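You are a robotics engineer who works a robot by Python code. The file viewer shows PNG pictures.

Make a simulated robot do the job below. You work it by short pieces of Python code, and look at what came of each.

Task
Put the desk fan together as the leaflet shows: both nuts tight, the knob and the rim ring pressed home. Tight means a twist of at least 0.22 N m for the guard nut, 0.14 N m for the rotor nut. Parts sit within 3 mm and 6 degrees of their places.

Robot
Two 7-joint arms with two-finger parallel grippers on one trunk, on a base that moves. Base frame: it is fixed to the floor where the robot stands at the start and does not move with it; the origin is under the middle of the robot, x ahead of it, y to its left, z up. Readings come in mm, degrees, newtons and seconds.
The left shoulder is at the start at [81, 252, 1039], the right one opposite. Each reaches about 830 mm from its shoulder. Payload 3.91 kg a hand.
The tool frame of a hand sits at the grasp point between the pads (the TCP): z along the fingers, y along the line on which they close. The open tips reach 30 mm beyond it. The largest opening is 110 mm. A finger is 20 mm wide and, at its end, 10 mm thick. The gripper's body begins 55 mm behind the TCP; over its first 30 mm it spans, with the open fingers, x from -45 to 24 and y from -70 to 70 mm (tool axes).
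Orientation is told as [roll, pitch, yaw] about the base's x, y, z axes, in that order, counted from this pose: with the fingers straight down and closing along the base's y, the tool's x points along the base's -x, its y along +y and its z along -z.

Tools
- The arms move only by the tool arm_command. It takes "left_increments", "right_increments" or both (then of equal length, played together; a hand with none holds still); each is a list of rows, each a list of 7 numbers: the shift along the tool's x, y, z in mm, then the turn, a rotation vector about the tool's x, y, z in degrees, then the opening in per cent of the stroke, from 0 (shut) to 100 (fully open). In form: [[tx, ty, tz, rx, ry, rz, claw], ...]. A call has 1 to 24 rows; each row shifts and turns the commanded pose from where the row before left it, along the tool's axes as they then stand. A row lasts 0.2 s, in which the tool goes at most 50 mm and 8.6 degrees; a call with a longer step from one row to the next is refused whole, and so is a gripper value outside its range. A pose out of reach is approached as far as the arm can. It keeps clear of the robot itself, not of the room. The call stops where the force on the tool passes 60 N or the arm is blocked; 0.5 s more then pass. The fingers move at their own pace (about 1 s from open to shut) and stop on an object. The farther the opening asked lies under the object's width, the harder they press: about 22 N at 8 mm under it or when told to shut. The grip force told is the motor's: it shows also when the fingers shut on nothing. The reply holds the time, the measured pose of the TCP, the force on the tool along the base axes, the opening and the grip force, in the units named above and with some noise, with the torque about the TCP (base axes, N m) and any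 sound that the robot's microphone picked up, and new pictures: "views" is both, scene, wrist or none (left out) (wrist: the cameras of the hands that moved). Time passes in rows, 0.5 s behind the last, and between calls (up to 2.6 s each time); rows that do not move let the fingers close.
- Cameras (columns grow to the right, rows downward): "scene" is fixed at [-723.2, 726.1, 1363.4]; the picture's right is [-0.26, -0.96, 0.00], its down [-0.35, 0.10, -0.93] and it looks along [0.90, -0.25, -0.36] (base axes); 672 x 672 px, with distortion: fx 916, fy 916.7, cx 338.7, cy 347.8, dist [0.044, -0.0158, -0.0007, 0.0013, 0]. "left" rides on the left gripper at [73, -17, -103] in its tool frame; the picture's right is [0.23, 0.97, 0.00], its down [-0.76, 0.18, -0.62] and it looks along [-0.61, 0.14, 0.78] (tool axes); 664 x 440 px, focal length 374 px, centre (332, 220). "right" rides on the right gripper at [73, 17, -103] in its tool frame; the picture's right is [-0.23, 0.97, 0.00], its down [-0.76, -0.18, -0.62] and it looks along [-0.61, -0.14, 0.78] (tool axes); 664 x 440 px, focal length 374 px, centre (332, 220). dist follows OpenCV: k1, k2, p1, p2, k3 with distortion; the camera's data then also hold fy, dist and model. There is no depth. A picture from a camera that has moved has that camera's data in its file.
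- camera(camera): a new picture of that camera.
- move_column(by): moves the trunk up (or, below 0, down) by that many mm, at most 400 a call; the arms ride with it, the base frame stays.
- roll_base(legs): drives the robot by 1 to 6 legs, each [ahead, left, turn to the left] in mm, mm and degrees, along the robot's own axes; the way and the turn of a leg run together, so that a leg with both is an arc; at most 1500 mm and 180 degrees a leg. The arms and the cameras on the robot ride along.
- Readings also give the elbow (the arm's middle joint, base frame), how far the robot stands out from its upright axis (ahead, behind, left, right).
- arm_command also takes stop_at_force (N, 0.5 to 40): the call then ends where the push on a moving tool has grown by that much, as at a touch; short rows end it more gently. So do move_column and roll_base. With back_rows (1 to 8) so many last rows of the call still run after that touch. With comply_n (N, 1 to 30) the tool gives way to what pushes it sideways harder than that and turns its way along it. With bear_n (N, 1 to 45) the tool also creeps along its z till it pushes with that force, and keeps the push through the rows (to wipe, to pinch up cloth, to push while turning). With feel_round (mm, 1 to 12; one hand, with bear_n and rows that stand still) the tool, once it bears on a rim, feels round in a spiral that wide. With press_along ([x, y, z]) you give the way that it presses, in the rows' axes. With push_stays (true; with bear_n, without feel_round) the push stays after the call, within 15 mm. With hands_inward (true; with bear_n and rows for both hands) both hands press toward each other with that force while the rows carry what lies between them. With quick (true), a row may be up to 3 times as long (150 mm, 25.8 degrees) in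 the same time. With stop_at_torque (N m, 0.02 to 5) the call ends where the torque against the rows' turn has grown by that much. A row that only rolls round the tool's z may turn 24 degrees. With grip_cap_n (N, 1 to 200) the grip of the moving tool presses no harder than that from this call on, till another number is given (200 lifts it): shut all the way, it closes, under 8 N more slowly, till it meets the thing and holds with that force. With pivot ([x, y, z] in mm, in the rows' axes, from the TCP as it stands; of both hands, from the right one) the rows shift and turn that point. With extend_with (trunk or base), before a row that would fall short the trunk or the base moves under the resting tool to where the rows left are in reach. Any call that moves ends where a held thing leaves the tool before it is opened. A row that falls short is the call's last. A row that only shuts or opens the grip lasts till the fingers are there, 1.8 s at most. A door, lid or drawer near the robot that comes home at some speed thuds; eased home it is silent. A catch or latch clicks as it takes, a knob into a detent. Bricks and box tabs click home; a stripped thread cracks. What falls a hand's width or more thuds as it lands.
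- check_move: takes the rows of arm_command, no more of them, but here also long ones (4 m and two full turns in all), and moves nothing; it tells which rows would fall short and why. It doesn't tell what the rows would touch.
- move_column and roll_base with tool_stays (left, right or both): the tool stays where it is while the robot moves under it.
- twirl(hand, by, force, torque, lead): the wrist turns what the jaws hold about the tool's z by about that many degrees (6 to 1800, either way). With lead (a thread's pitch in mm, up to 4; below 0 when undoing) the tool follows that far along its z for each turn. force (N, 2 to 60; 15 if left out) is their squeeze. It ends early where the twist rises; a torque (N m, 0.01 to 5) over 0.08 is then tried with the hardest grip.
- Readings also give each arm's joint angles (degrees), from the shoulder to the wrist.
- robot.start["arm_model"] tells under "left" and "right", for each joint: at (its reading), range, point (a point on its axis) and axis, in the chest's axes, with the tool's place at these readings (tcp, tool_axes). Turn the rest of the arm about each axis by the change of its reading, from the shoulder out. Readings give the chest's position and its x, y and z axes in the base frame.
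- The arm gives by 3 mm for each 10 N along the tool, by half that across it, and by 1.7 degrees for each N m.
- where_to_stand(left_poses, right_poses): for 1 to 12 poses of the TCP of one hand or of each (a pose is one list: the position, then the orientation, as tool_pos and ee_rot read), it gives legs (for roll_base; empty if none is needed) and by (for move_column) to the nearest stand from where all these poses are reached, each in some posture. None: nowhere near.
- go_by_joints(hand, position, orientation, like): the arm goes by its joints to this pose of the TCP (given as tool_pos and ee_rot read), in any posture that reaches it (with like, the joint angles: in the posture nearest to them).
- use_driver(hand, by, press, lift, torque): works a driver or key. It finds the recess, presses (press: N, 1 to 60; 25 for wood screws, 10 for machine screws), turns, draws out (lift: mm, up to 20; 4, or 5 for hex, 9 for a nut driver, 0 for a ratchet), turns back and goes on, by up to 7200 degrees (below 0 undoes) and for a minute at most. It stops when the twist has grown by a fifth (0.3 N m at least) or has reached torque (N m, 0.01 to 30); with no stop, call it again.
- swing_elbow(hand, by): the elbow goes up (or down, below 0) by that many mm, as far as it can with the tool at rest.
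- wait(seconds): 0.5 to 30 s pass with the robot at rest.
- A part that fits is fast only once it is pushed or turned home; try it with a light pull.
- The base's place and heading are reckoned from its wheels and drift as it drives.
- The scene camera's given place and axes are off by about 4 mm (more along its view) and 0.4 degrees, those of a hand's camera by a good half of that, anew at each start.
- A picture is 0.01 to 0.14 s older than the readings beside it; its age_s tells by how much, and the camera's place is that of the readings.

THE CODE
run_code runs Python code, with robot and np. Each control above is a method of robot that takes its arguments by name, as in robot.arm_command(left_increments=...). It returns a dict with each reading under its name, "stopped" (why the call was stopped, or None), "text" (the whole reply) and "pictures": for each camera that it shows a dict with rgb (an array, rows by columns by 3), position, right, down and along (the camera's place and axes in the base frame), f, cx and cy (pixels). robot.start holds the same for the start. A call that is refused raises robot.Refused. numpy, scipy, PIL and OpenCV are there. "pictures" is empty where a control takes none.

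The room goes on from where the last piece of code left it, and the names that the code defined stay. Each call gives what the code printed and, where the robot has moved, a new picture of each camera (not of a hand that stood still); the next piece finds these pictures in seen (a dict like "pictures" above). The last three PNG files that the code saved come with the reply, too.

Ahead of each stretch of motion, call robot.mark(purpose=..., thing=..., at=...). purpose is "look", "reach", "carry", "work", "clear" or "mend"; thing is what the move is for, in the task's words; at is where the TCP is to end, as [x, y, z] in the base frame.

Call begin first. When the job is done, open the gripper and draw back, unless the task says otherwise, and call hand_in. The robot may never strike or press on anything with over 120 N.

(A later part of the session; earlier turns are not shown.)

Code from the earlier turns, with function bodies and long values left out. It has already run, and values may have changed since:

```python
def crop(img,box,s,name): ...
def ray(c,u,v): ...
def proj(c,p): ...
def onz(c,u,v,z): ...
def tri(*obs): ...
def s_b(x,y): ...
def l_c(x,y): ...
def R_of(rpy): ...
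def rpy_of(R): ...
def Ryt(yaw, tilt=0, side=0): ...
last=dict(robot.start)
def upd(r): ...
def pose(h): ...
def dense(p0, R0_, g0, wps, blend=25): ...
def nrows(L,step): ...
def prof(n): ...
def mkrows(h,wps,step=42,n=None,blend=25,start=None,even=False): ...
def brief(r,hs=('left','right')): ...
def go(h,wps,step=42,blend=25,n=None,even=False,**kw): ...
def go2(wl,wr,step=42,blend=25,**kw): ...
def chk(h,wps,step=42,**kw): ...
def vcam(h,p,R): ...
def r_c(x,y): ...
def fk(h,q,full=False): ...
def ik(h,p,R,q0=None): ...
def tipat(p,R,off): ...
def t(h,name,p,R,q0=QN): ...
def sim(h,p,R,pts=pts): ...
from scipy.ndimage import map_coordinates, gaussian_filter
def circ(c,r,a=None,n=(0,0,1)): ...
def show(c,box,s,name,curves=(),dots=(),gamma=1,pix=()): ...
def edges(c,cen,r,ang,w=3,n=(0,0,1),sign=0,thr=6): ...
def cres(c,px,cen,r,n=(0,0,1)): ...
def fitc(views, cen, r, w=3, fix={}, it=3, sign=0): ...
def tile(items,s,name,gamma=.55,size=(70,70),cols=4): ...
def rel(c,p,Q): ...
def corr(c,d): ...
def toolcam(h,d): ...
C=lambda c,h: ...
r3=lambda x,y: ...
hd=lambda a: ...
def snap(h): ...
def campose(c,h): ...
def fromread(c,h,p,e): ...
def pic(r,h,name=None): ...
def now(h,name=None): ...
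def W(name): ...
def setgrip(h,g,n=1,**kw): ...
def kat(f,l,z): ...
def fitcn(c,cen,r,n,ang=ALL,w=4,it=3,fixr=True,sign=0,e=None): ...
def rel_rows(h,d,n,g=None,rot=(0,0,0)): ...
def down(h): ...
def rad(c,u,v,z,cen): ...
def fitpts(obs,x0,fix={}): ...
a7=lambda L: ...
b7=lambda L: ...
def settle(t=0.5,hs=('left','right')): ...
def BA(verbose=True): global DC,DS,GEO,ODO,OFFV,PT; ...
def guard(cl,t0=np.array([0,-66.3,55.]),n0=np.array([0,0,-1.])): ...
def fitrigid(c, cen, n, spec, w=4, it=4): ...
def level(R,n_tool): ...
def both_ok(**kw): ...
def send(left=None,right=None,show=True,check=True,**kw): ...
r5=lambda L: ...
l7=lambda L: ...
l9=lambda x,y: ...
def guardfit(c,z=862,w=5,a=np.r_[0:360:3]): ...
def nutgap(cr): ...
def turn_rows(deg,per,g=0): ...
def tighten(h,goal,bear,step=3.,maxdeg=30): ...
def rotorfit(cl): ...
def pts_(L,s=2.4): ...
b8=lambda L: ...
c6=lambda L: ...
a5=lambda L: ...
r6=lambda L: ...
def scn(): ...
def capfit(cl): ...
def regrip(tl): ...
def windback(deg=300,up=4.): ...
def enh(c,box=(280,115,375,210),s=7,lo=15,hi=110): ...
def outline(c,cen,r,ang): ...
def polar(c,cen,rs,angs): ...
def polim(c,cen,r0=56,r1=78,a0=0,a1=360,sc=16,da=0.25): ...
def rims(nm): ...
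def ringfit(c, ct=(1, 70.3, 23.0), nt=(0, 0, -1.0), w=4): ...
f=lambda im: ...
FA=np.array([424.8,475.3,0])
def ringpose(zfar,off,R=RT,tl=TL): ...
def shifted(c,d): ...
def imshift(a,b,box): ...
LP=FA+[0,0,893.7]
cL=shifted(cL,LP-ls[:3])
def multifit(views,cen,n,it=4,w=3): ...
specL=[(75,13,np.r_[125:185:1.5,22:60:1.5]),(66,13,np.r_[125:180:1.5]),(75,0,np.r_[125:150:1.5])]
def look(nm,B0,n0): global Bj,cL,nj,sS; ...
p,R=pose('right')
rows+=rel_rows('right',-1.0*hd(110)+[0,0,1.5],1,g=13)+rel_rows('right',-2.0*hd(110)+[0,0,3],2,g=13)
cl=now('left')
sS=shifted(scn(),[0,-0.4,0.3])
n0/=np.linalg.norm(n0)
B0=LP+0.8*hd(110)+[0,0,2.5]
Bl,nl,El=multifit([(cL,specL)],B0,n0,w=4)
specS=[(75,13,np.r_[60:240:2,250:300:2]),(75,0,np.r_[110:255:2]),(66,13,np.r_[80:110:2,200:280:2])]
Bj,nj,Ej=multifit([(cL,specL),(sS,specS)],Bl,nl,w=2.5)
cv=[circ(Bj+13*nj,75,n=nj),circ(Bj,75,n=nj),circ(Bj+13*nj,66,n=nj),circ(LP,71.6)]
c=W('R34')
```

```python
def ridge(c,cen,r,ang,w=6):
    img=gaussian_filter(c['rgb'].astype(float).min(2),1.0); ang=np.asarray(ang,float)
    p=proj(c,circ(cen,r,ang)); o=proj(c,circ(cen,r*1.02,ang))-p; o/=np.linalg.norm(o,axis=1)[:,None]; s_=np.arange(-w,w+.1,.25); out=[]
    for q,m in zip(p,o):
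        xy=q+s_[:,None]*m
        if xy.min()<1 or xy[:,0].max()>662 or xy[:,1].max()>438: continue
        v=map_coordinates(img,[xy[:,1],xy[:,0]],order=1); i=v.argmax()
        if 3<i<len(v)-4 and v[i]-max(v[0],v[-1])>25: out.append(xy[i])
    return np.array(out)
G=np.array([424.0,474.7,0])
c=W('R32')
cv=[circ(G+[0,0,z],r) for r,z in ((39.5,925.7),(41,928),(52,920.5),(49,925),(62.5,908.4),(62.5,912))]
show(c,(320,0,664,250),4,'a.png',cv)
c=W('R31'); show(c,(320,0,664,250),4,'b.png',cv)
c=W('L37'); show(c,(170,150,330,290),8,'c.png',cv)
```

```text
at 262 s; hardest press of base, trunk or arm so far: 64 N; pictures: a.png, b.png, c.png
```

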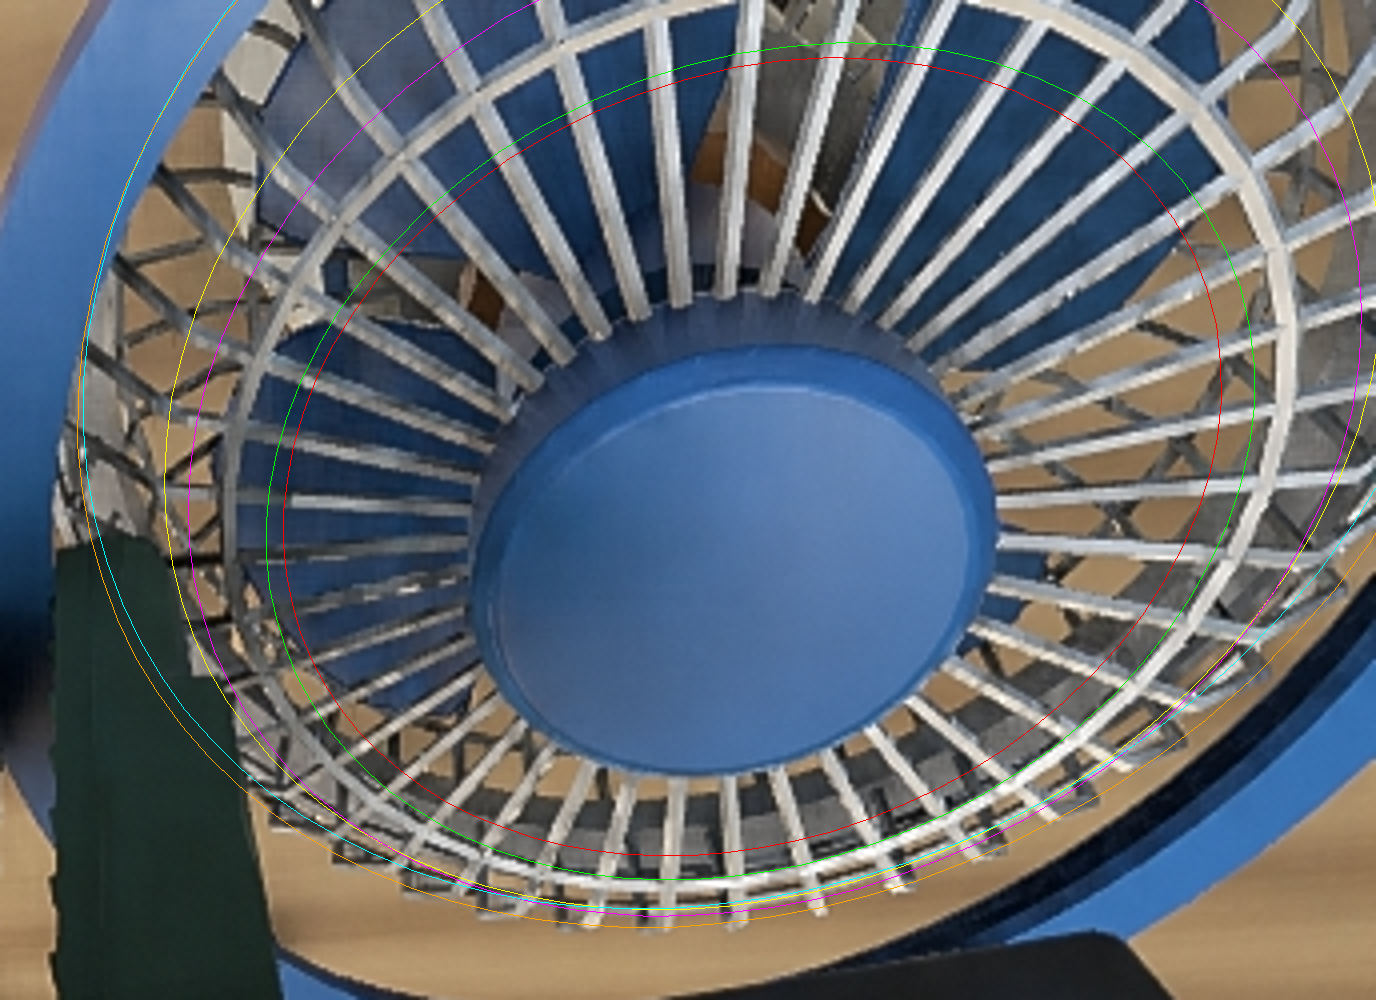

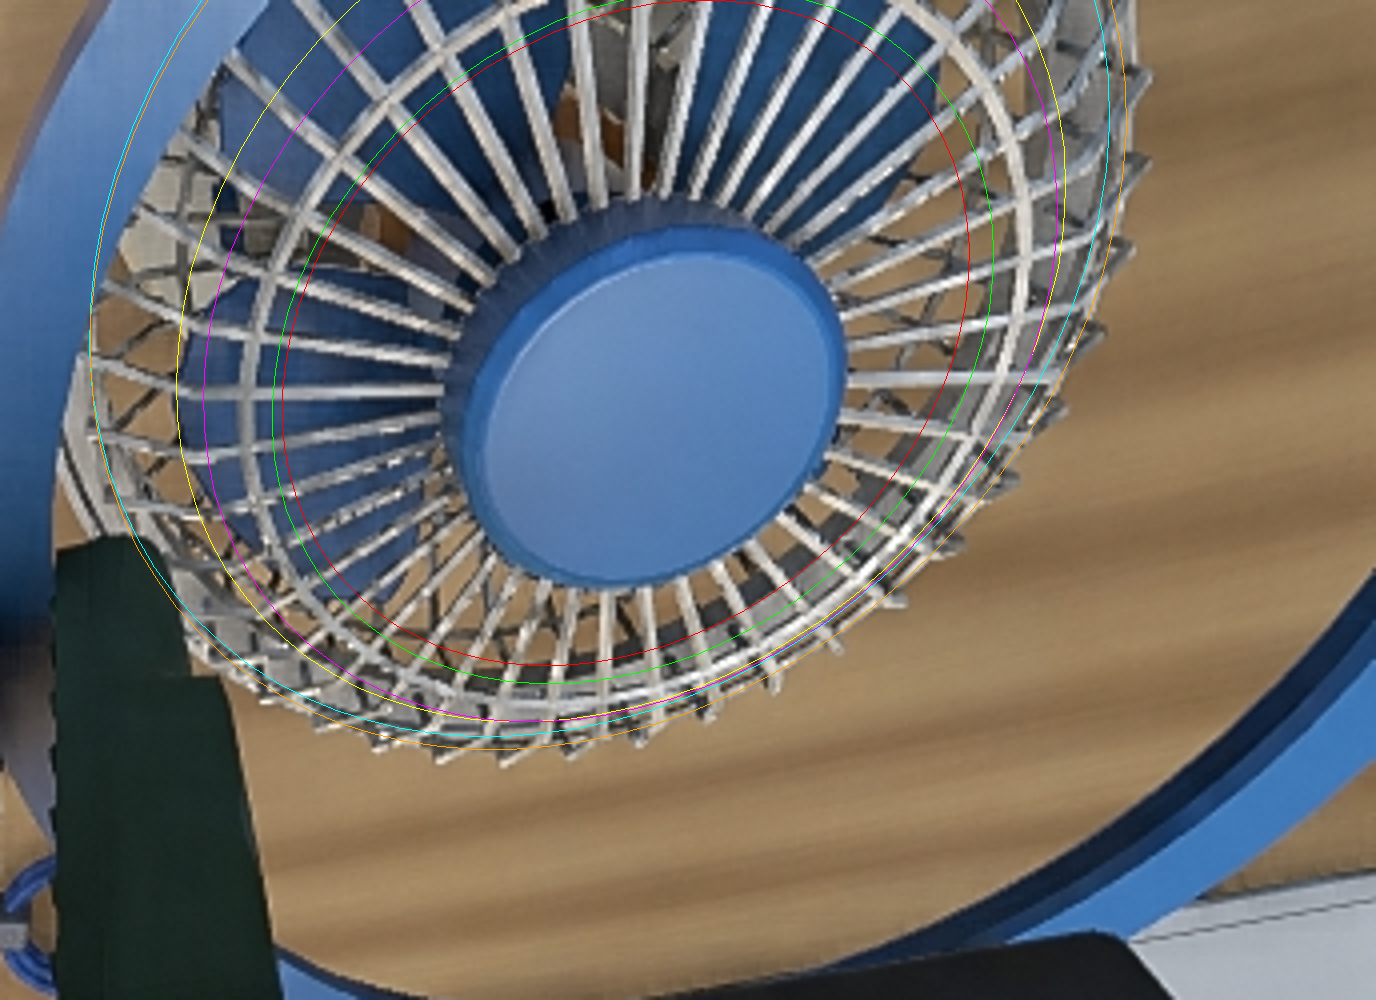

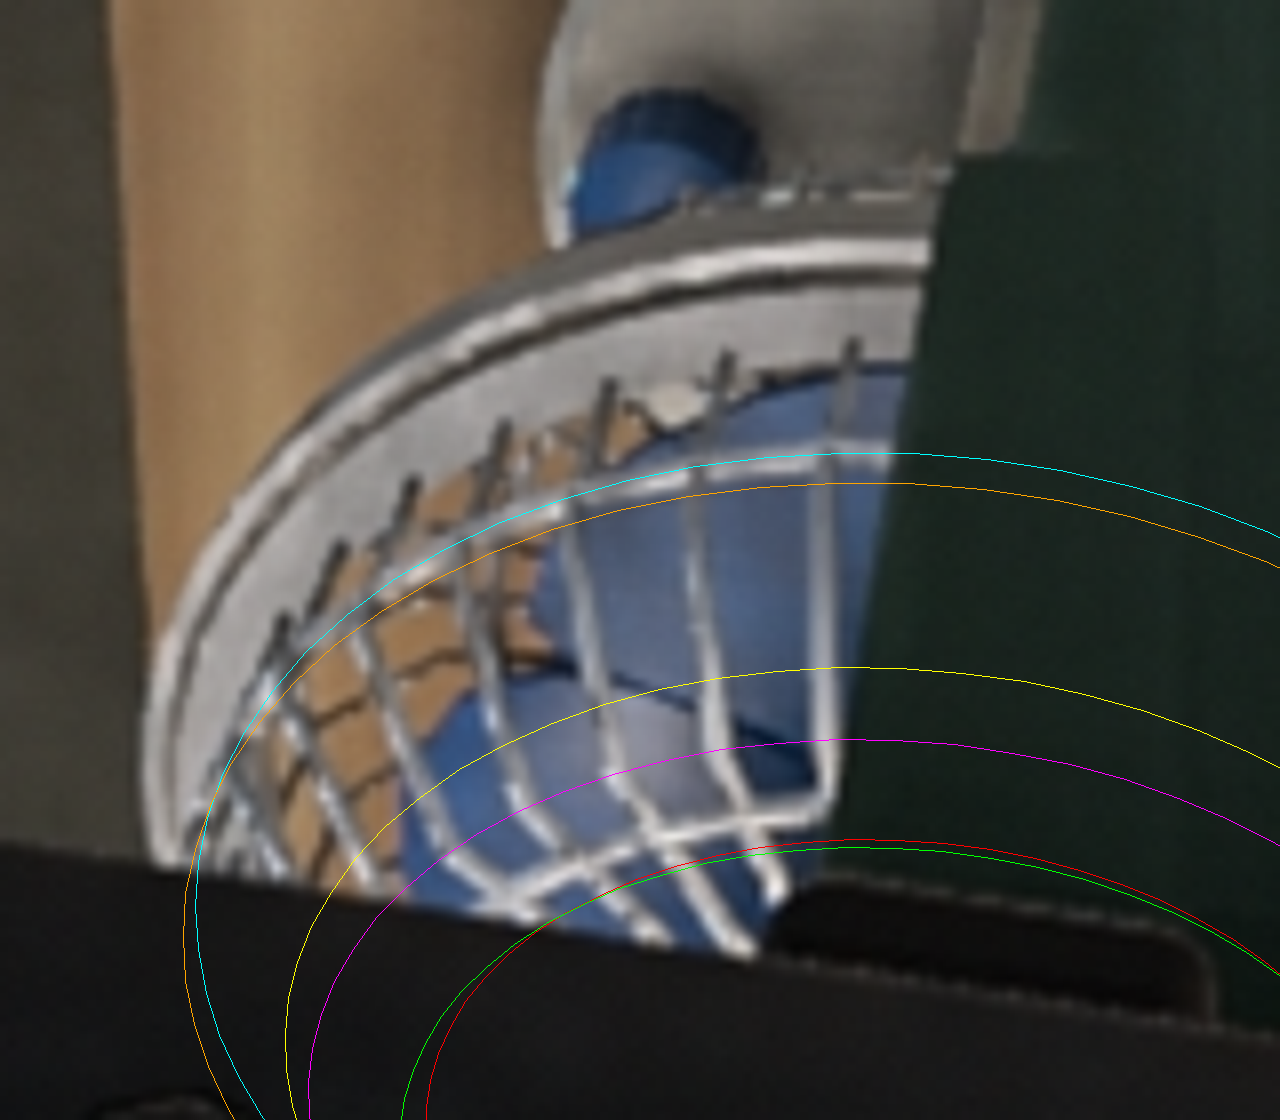

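```python
aR,aL=-85,95
RRp=Ryt(aR+90); RLp=Ryt(aL-180)
PRp=FA+76.5*hd(aR); PLp=FA+76.5*hd(aL)
t('right','press',PRp+[0,0,927],RRp); t('left','press',PLp+[0,0,927],RLp)
robot.mark(purpose='reach',thing='rim ring',at=(PRp+[0,0,957]).round(1).tolist())
r=go2([(PLp+[0,0,947],RLp,0)],[(PRp+[0,0,957],RRp,0)],step=22,views='wrist')
cR=now('right','R35'); cl=now('left','L40')
cv=[circ(Bj+13*nj,75,n=nj),circ(Bj,75,n=nj),circ(Bj+13*nj,66,n=nj),circ(LP,71.6)]
show(cR,(200,0,664,290),3,'a.png',cv)
show(shifted(scn(),[0,-0.4,0.3]),(220,290,380,410),8,'b.png',[])
show(cl,(130,0,530,300),3.3,'c.png',cv)
```

```text
right press [117.9  -2.4 -94.7  91.8  91.1 -85.2 116.8] 0.0 elbow [ 567.5  123.1 1142. ]
left press [ 124.9   51.5 -103.8  114.1   91.7  -81.2  -50.8] 0.0 elbow [ 150.   697.4 1163. ]
t 264.0 stopped: None
  left pos [418.5, 551.9, 948.4] rot [-0.3, 0.1, -84.9] F [-0.2, 0.3, 1.3] T [-0.03, 0.0, 0.0] w 0.0 gf 14.9 
     q [107.0, 51.6, -77.9, 113.8, 86.3, -96.8, -51.2] elbow [148.3, 698.8, 1105.8]
  right pos [431.2, 399.9, 957.0] rot [-0.1, -0.1, 4.9] F [-0.5, 0.0, 0.6] T [0.0, 0.02, 0.0] w 0.0 gf 15.6 
     q [120.1, -2.8, -91.8, 91.3, 93.3, -88.1, 116.7] elbow [568.5, 126.4, 1155.7]
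  >> left joints allow a turn about the tool's z of: [120.0, -220.0] | right joints allow a turn about the tool's z of: [50.0, -280.0] | hardest press of base, trunk or arm so far: 64 N | stops so far: 1
at 264 s; hardest press of base, trunk or arm so far: 64 N; pictures: scene, right, left, a.png, b.png, c.png
```

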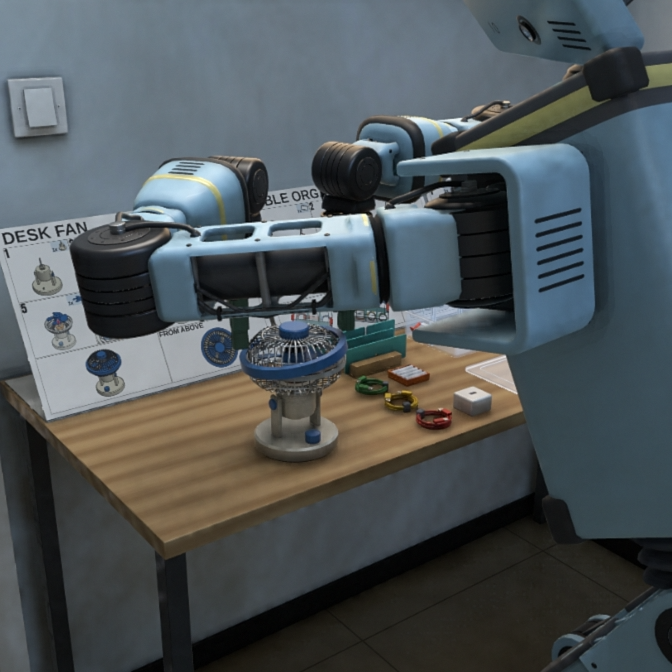

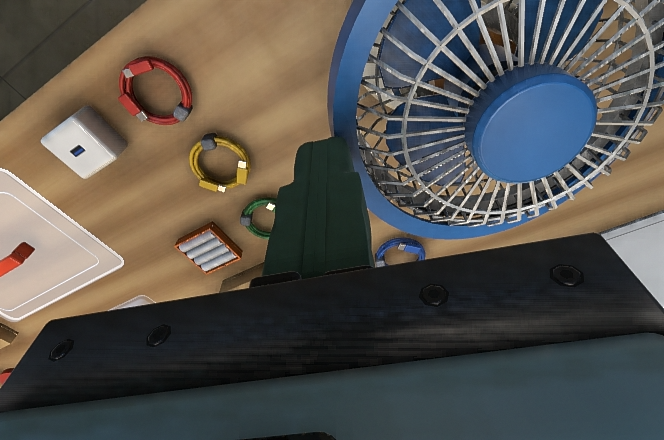

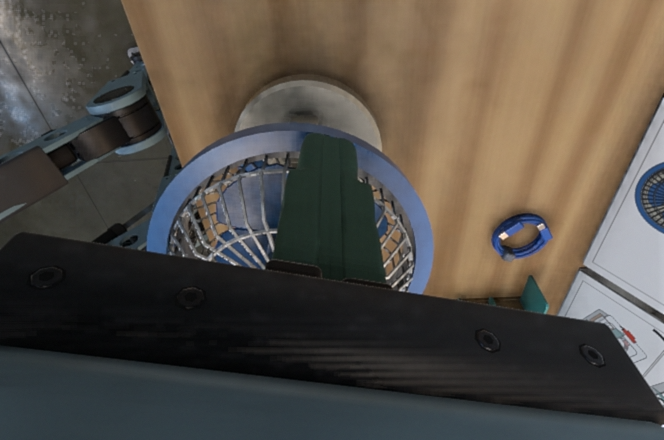

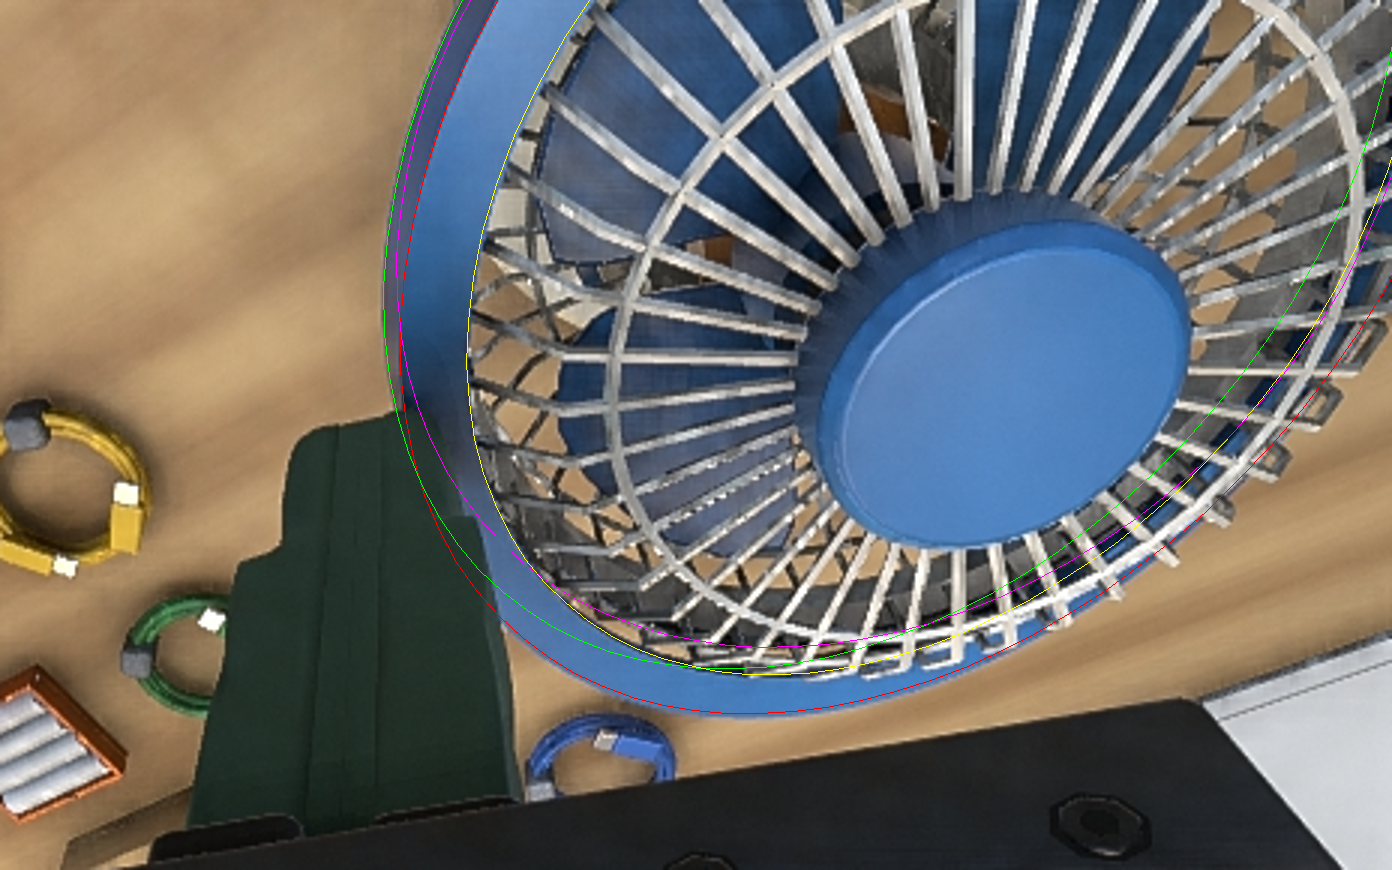

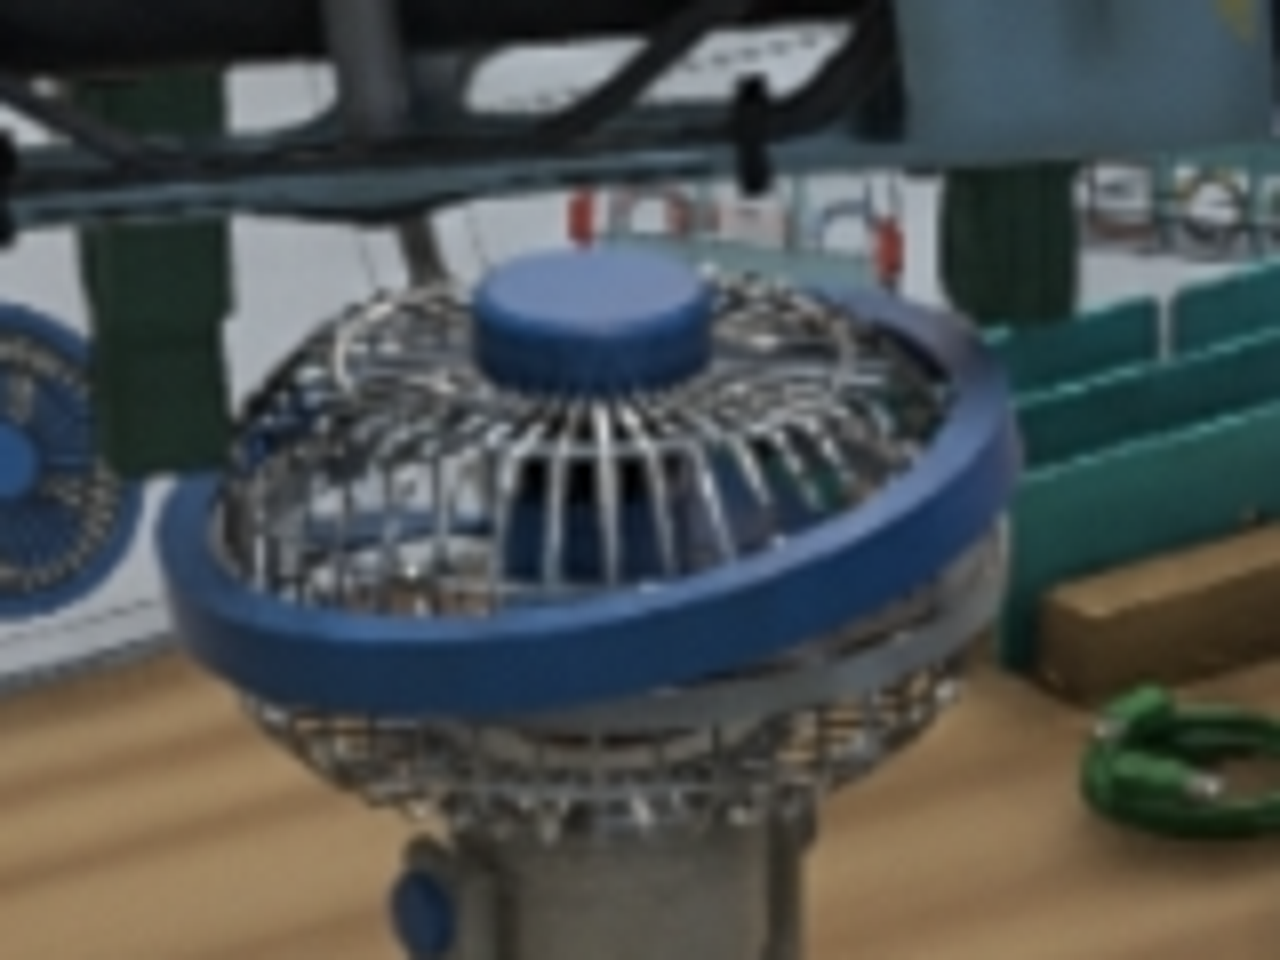

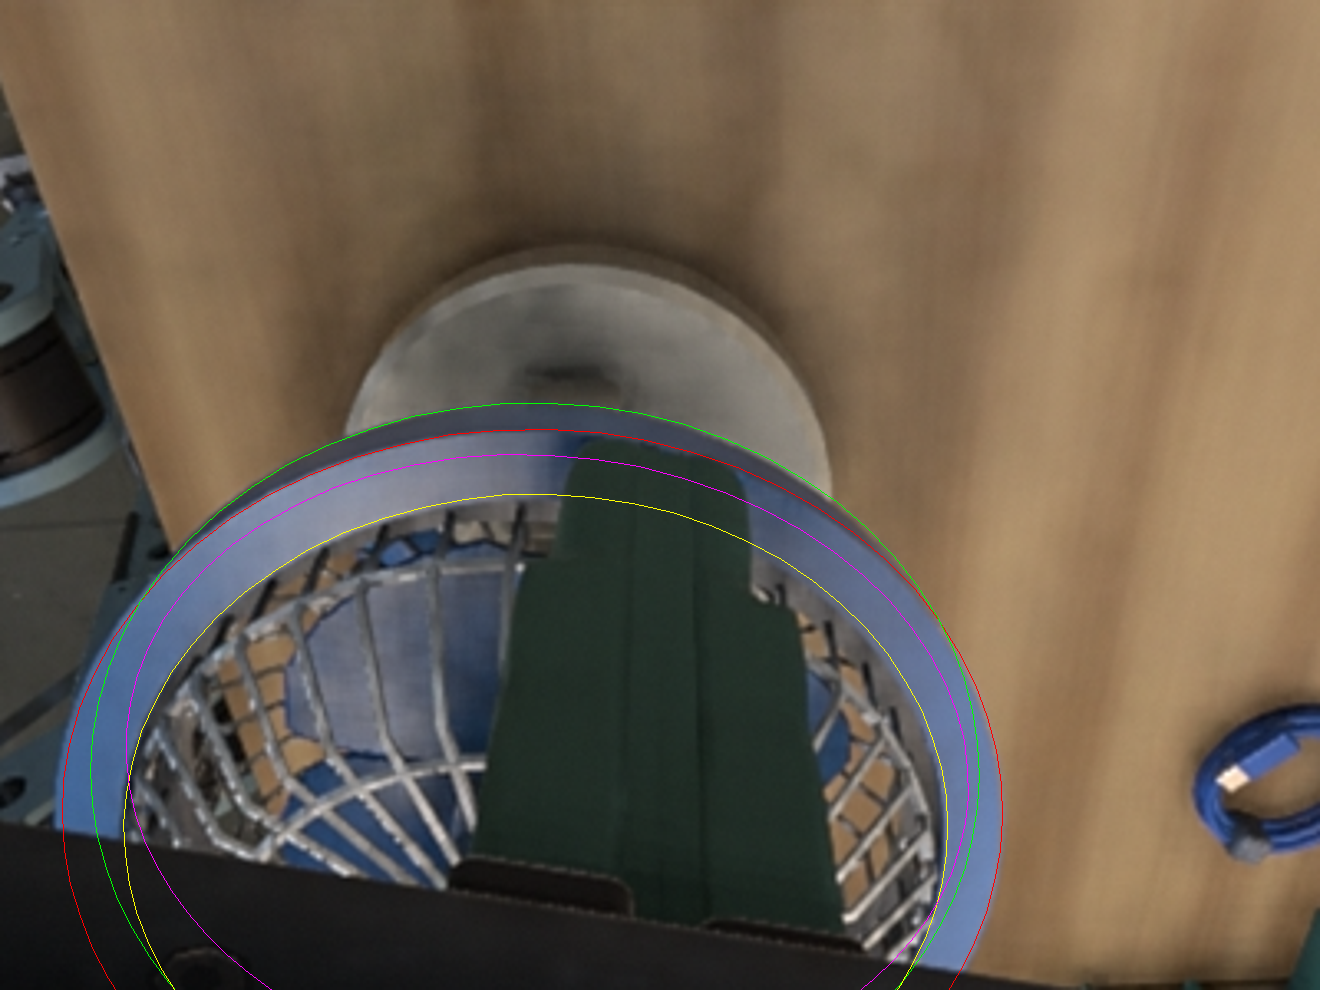

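```python
robot.mark(purpose='work',thing='rim ring',at=(PRp+[0,0,927.5]).round(1).tolist())
r=send(right=rel_rows('right',[0,0,-31],16,g=0),stop_at_force=5,views='wrist')
cR=now('right','R36'); cl=now('left','L41')
cv=[circ(LP+[0,0,4],75),circ(LP+[0,0,-9],75),circ(LP+[0,0,4],66)]
show(cR,(200,0,664,290),3,'a.png',cv)
show(shifted(scn(),[0,-0.4,0.3]),(220,290,380,410),8,'b.png',[])
show(cl,(130,0,530,300),3.3,'c.png',cv)
```

```text
t 268.0 stopped: stopped in row 16 (right hand): the force on the tool changed by as much as was asked; the commanded pose now lies on the row's line, as far along as the tool got
  right pos [429.3, 399.9, 930.1] rot [0.1, 0.0, 5.0] F [0.4, 0.5, 2.4] T [0.01, 0.04, 0.0] w 0.0 gf 16.6 
     q [118.4, -2.8, -94.4, 91.3, 91.4, -85.5, 116.8] elbow [568.5, 124.5, 1144.6]
  >> right joints allow a turn about the tool's z of: [60.0, -280.0] | hardest press of base, trunk or arm so far: 64 N | stops so far: 1 | stopped in row 16 (right hand): the force on the tool changed by as much as was asked; the commanded pose now lies on the row's line, as far along as the tool got
at 268 s; hardest press of base, trunk or arm so far: 64 N; pictures: scene, right, a.png, b.png, c.png
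```

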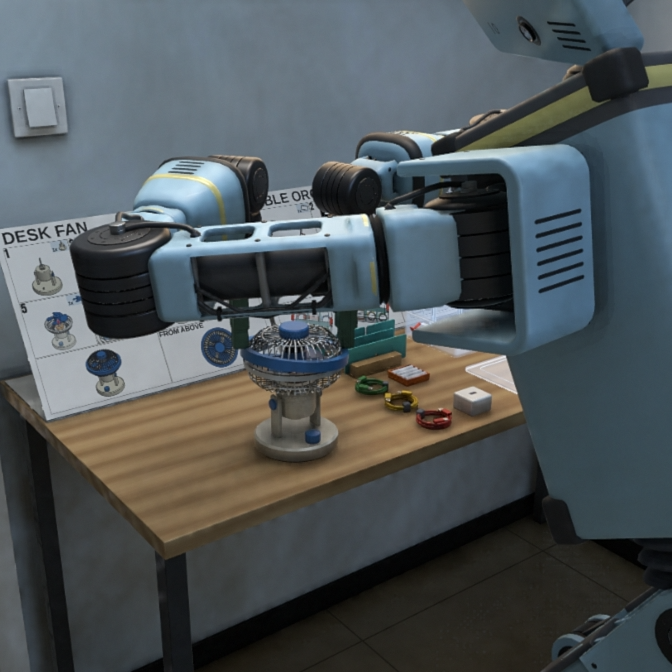

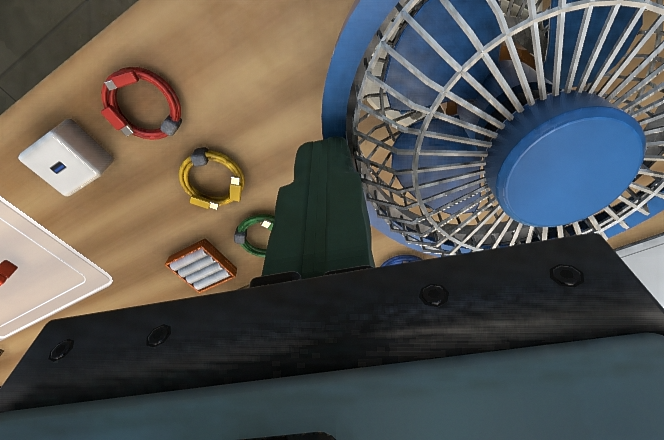

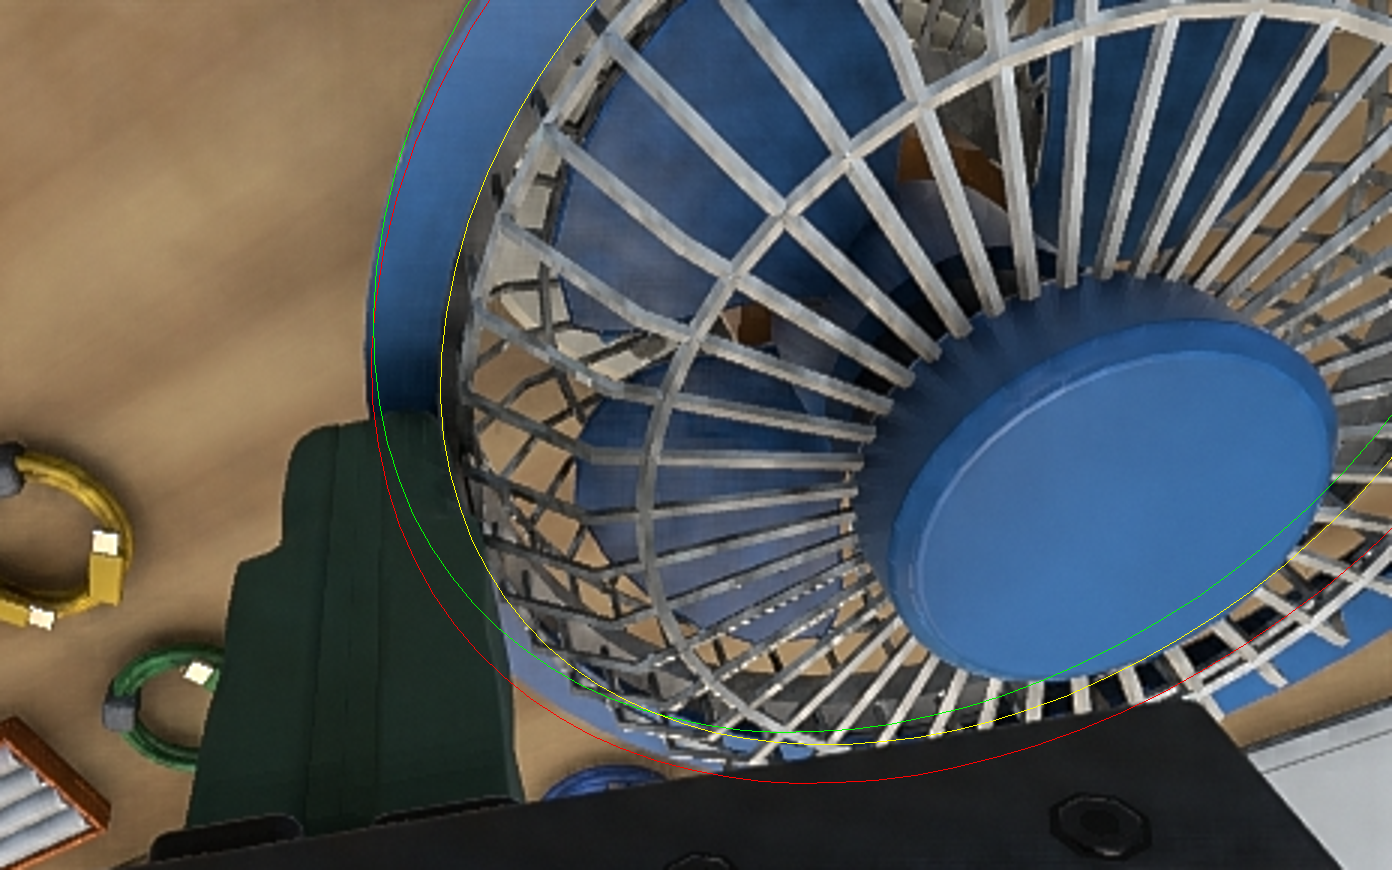

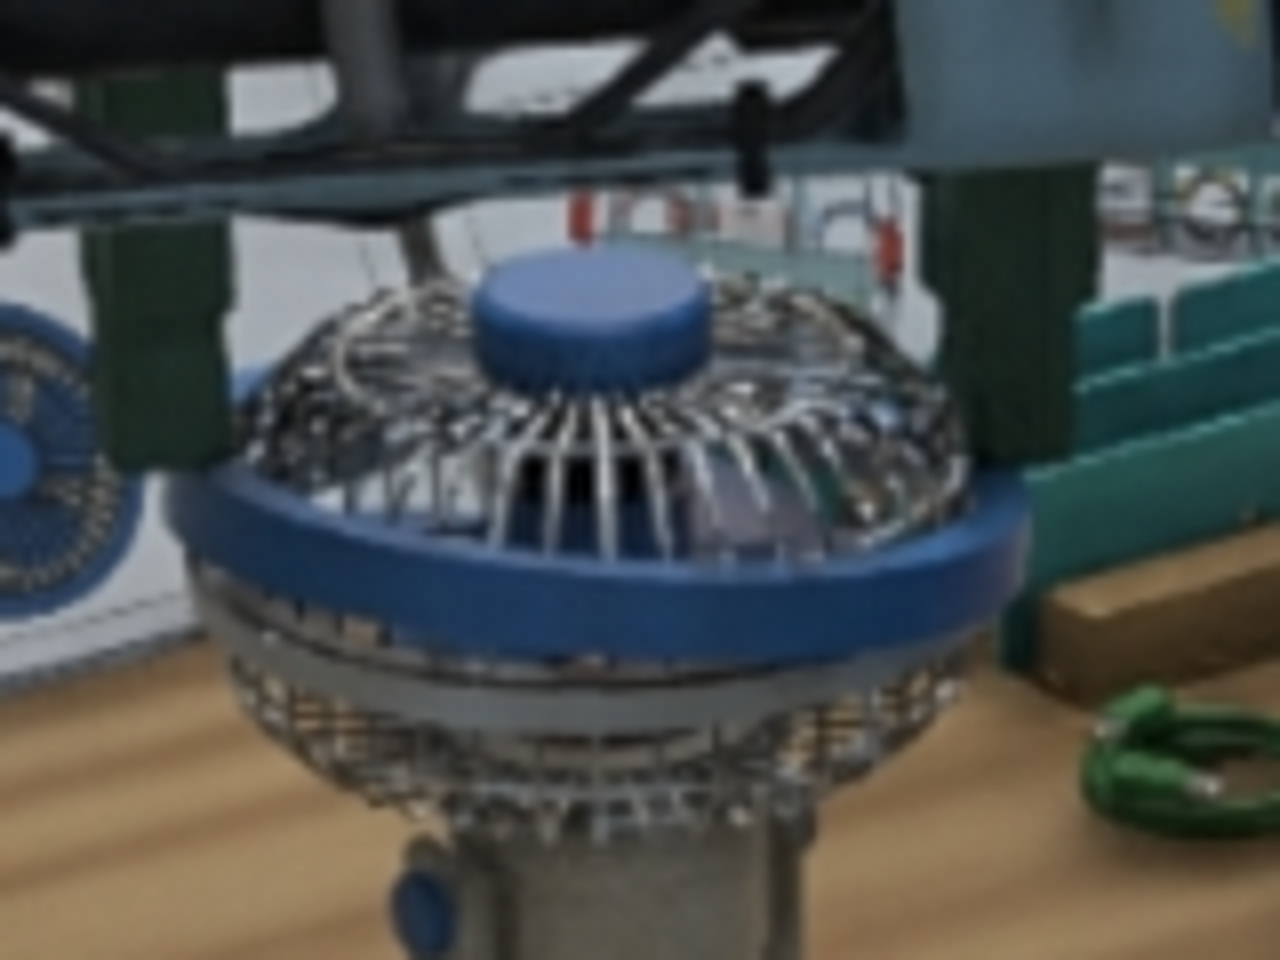

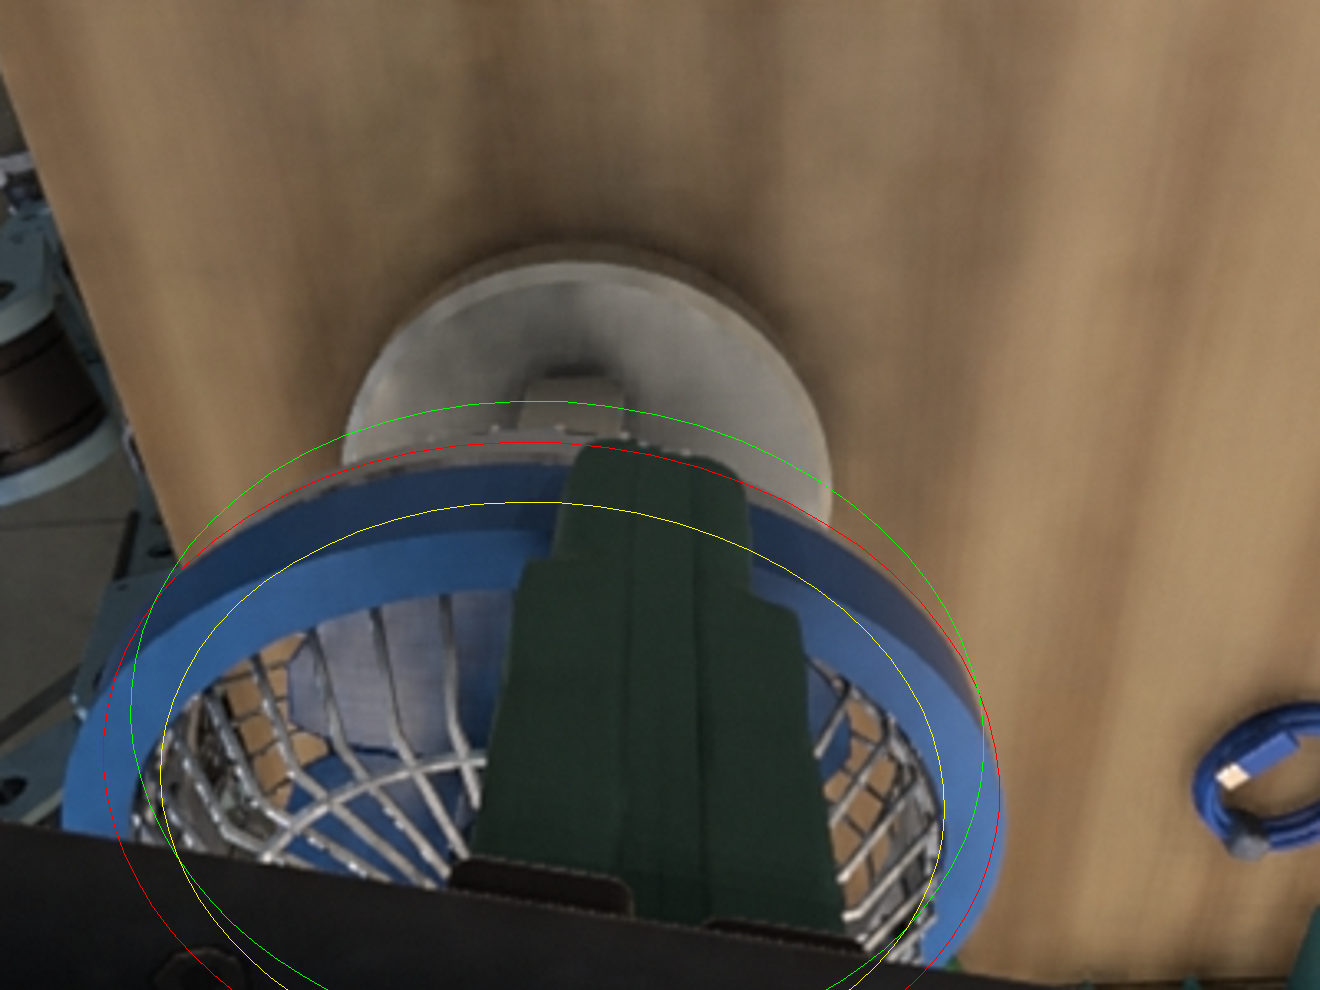

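```python
sS=shifted(scn(),[0,-0.4,0.3]); cl=W('L41')
n0=np.array([0,0,1.])-0.13*hd(110); n0/=np.linalg.norm(n0); B0=LP+[0,0,2.5]
specL2=[(75,13,np.r_[110:200:2,5:55:2]),(66,13,np.r_[110:180:2,10:50:2]),(75,0,np.r_[110:150:2,35:65:2])]
specS=[(75,13,np.r_[110:260:2]),(75,0,np.r_[110:255:2]),(66,13,np.r_[120:260:2])]
Bl,nl,El=multifit([(cl,specL2)],B0,n0,w=6)
Bj,nj,Ej=multifit([(cl,specL2),(sS,specS)],Bl,nl,w=3)
cv=[circ(Bj+13*nj,75,n=nj),circ(Bj,75,n=nj),circ(Bj+13*nj,66,n=nj),circ(LP,71.6)]
show(sS,(230,310,360,400),10,'b.png',cv); show(cl,(130,100,470,300),4,'a.png',cv); show(W('R36'),(300,0,664,290),3.5,'c.png',cv)
print(pose('left')[0],pose('right')[0], last['left_force'])
```

```text
B [423.2 475.8 895.1] n [0.084, -0.121, 0.989] tilt 8.5 med 0.32 [61, 49, 30]
  offset: far 1.01  side(+20deg) -1.32  up 1.40  lean far -8.2 side 2.1
B [423.3 475.7 895.2] n [0.083, -0.118, 0.99] tilt 8.3 med 0.3 [61, 48, 30, 73, 53, 45]
  offset: far 0.92  side(+20deg) -1.31  up 1.46  lean far -8.0 side 2.2
[417.4 551.4 949.1] [429.3 399.9 930.1] [0.2, 0.3, 0.9]
at 268 s; hardest press of base, trunk or arm so far: 64 N; pictures: b.png, a.png, c.png
```

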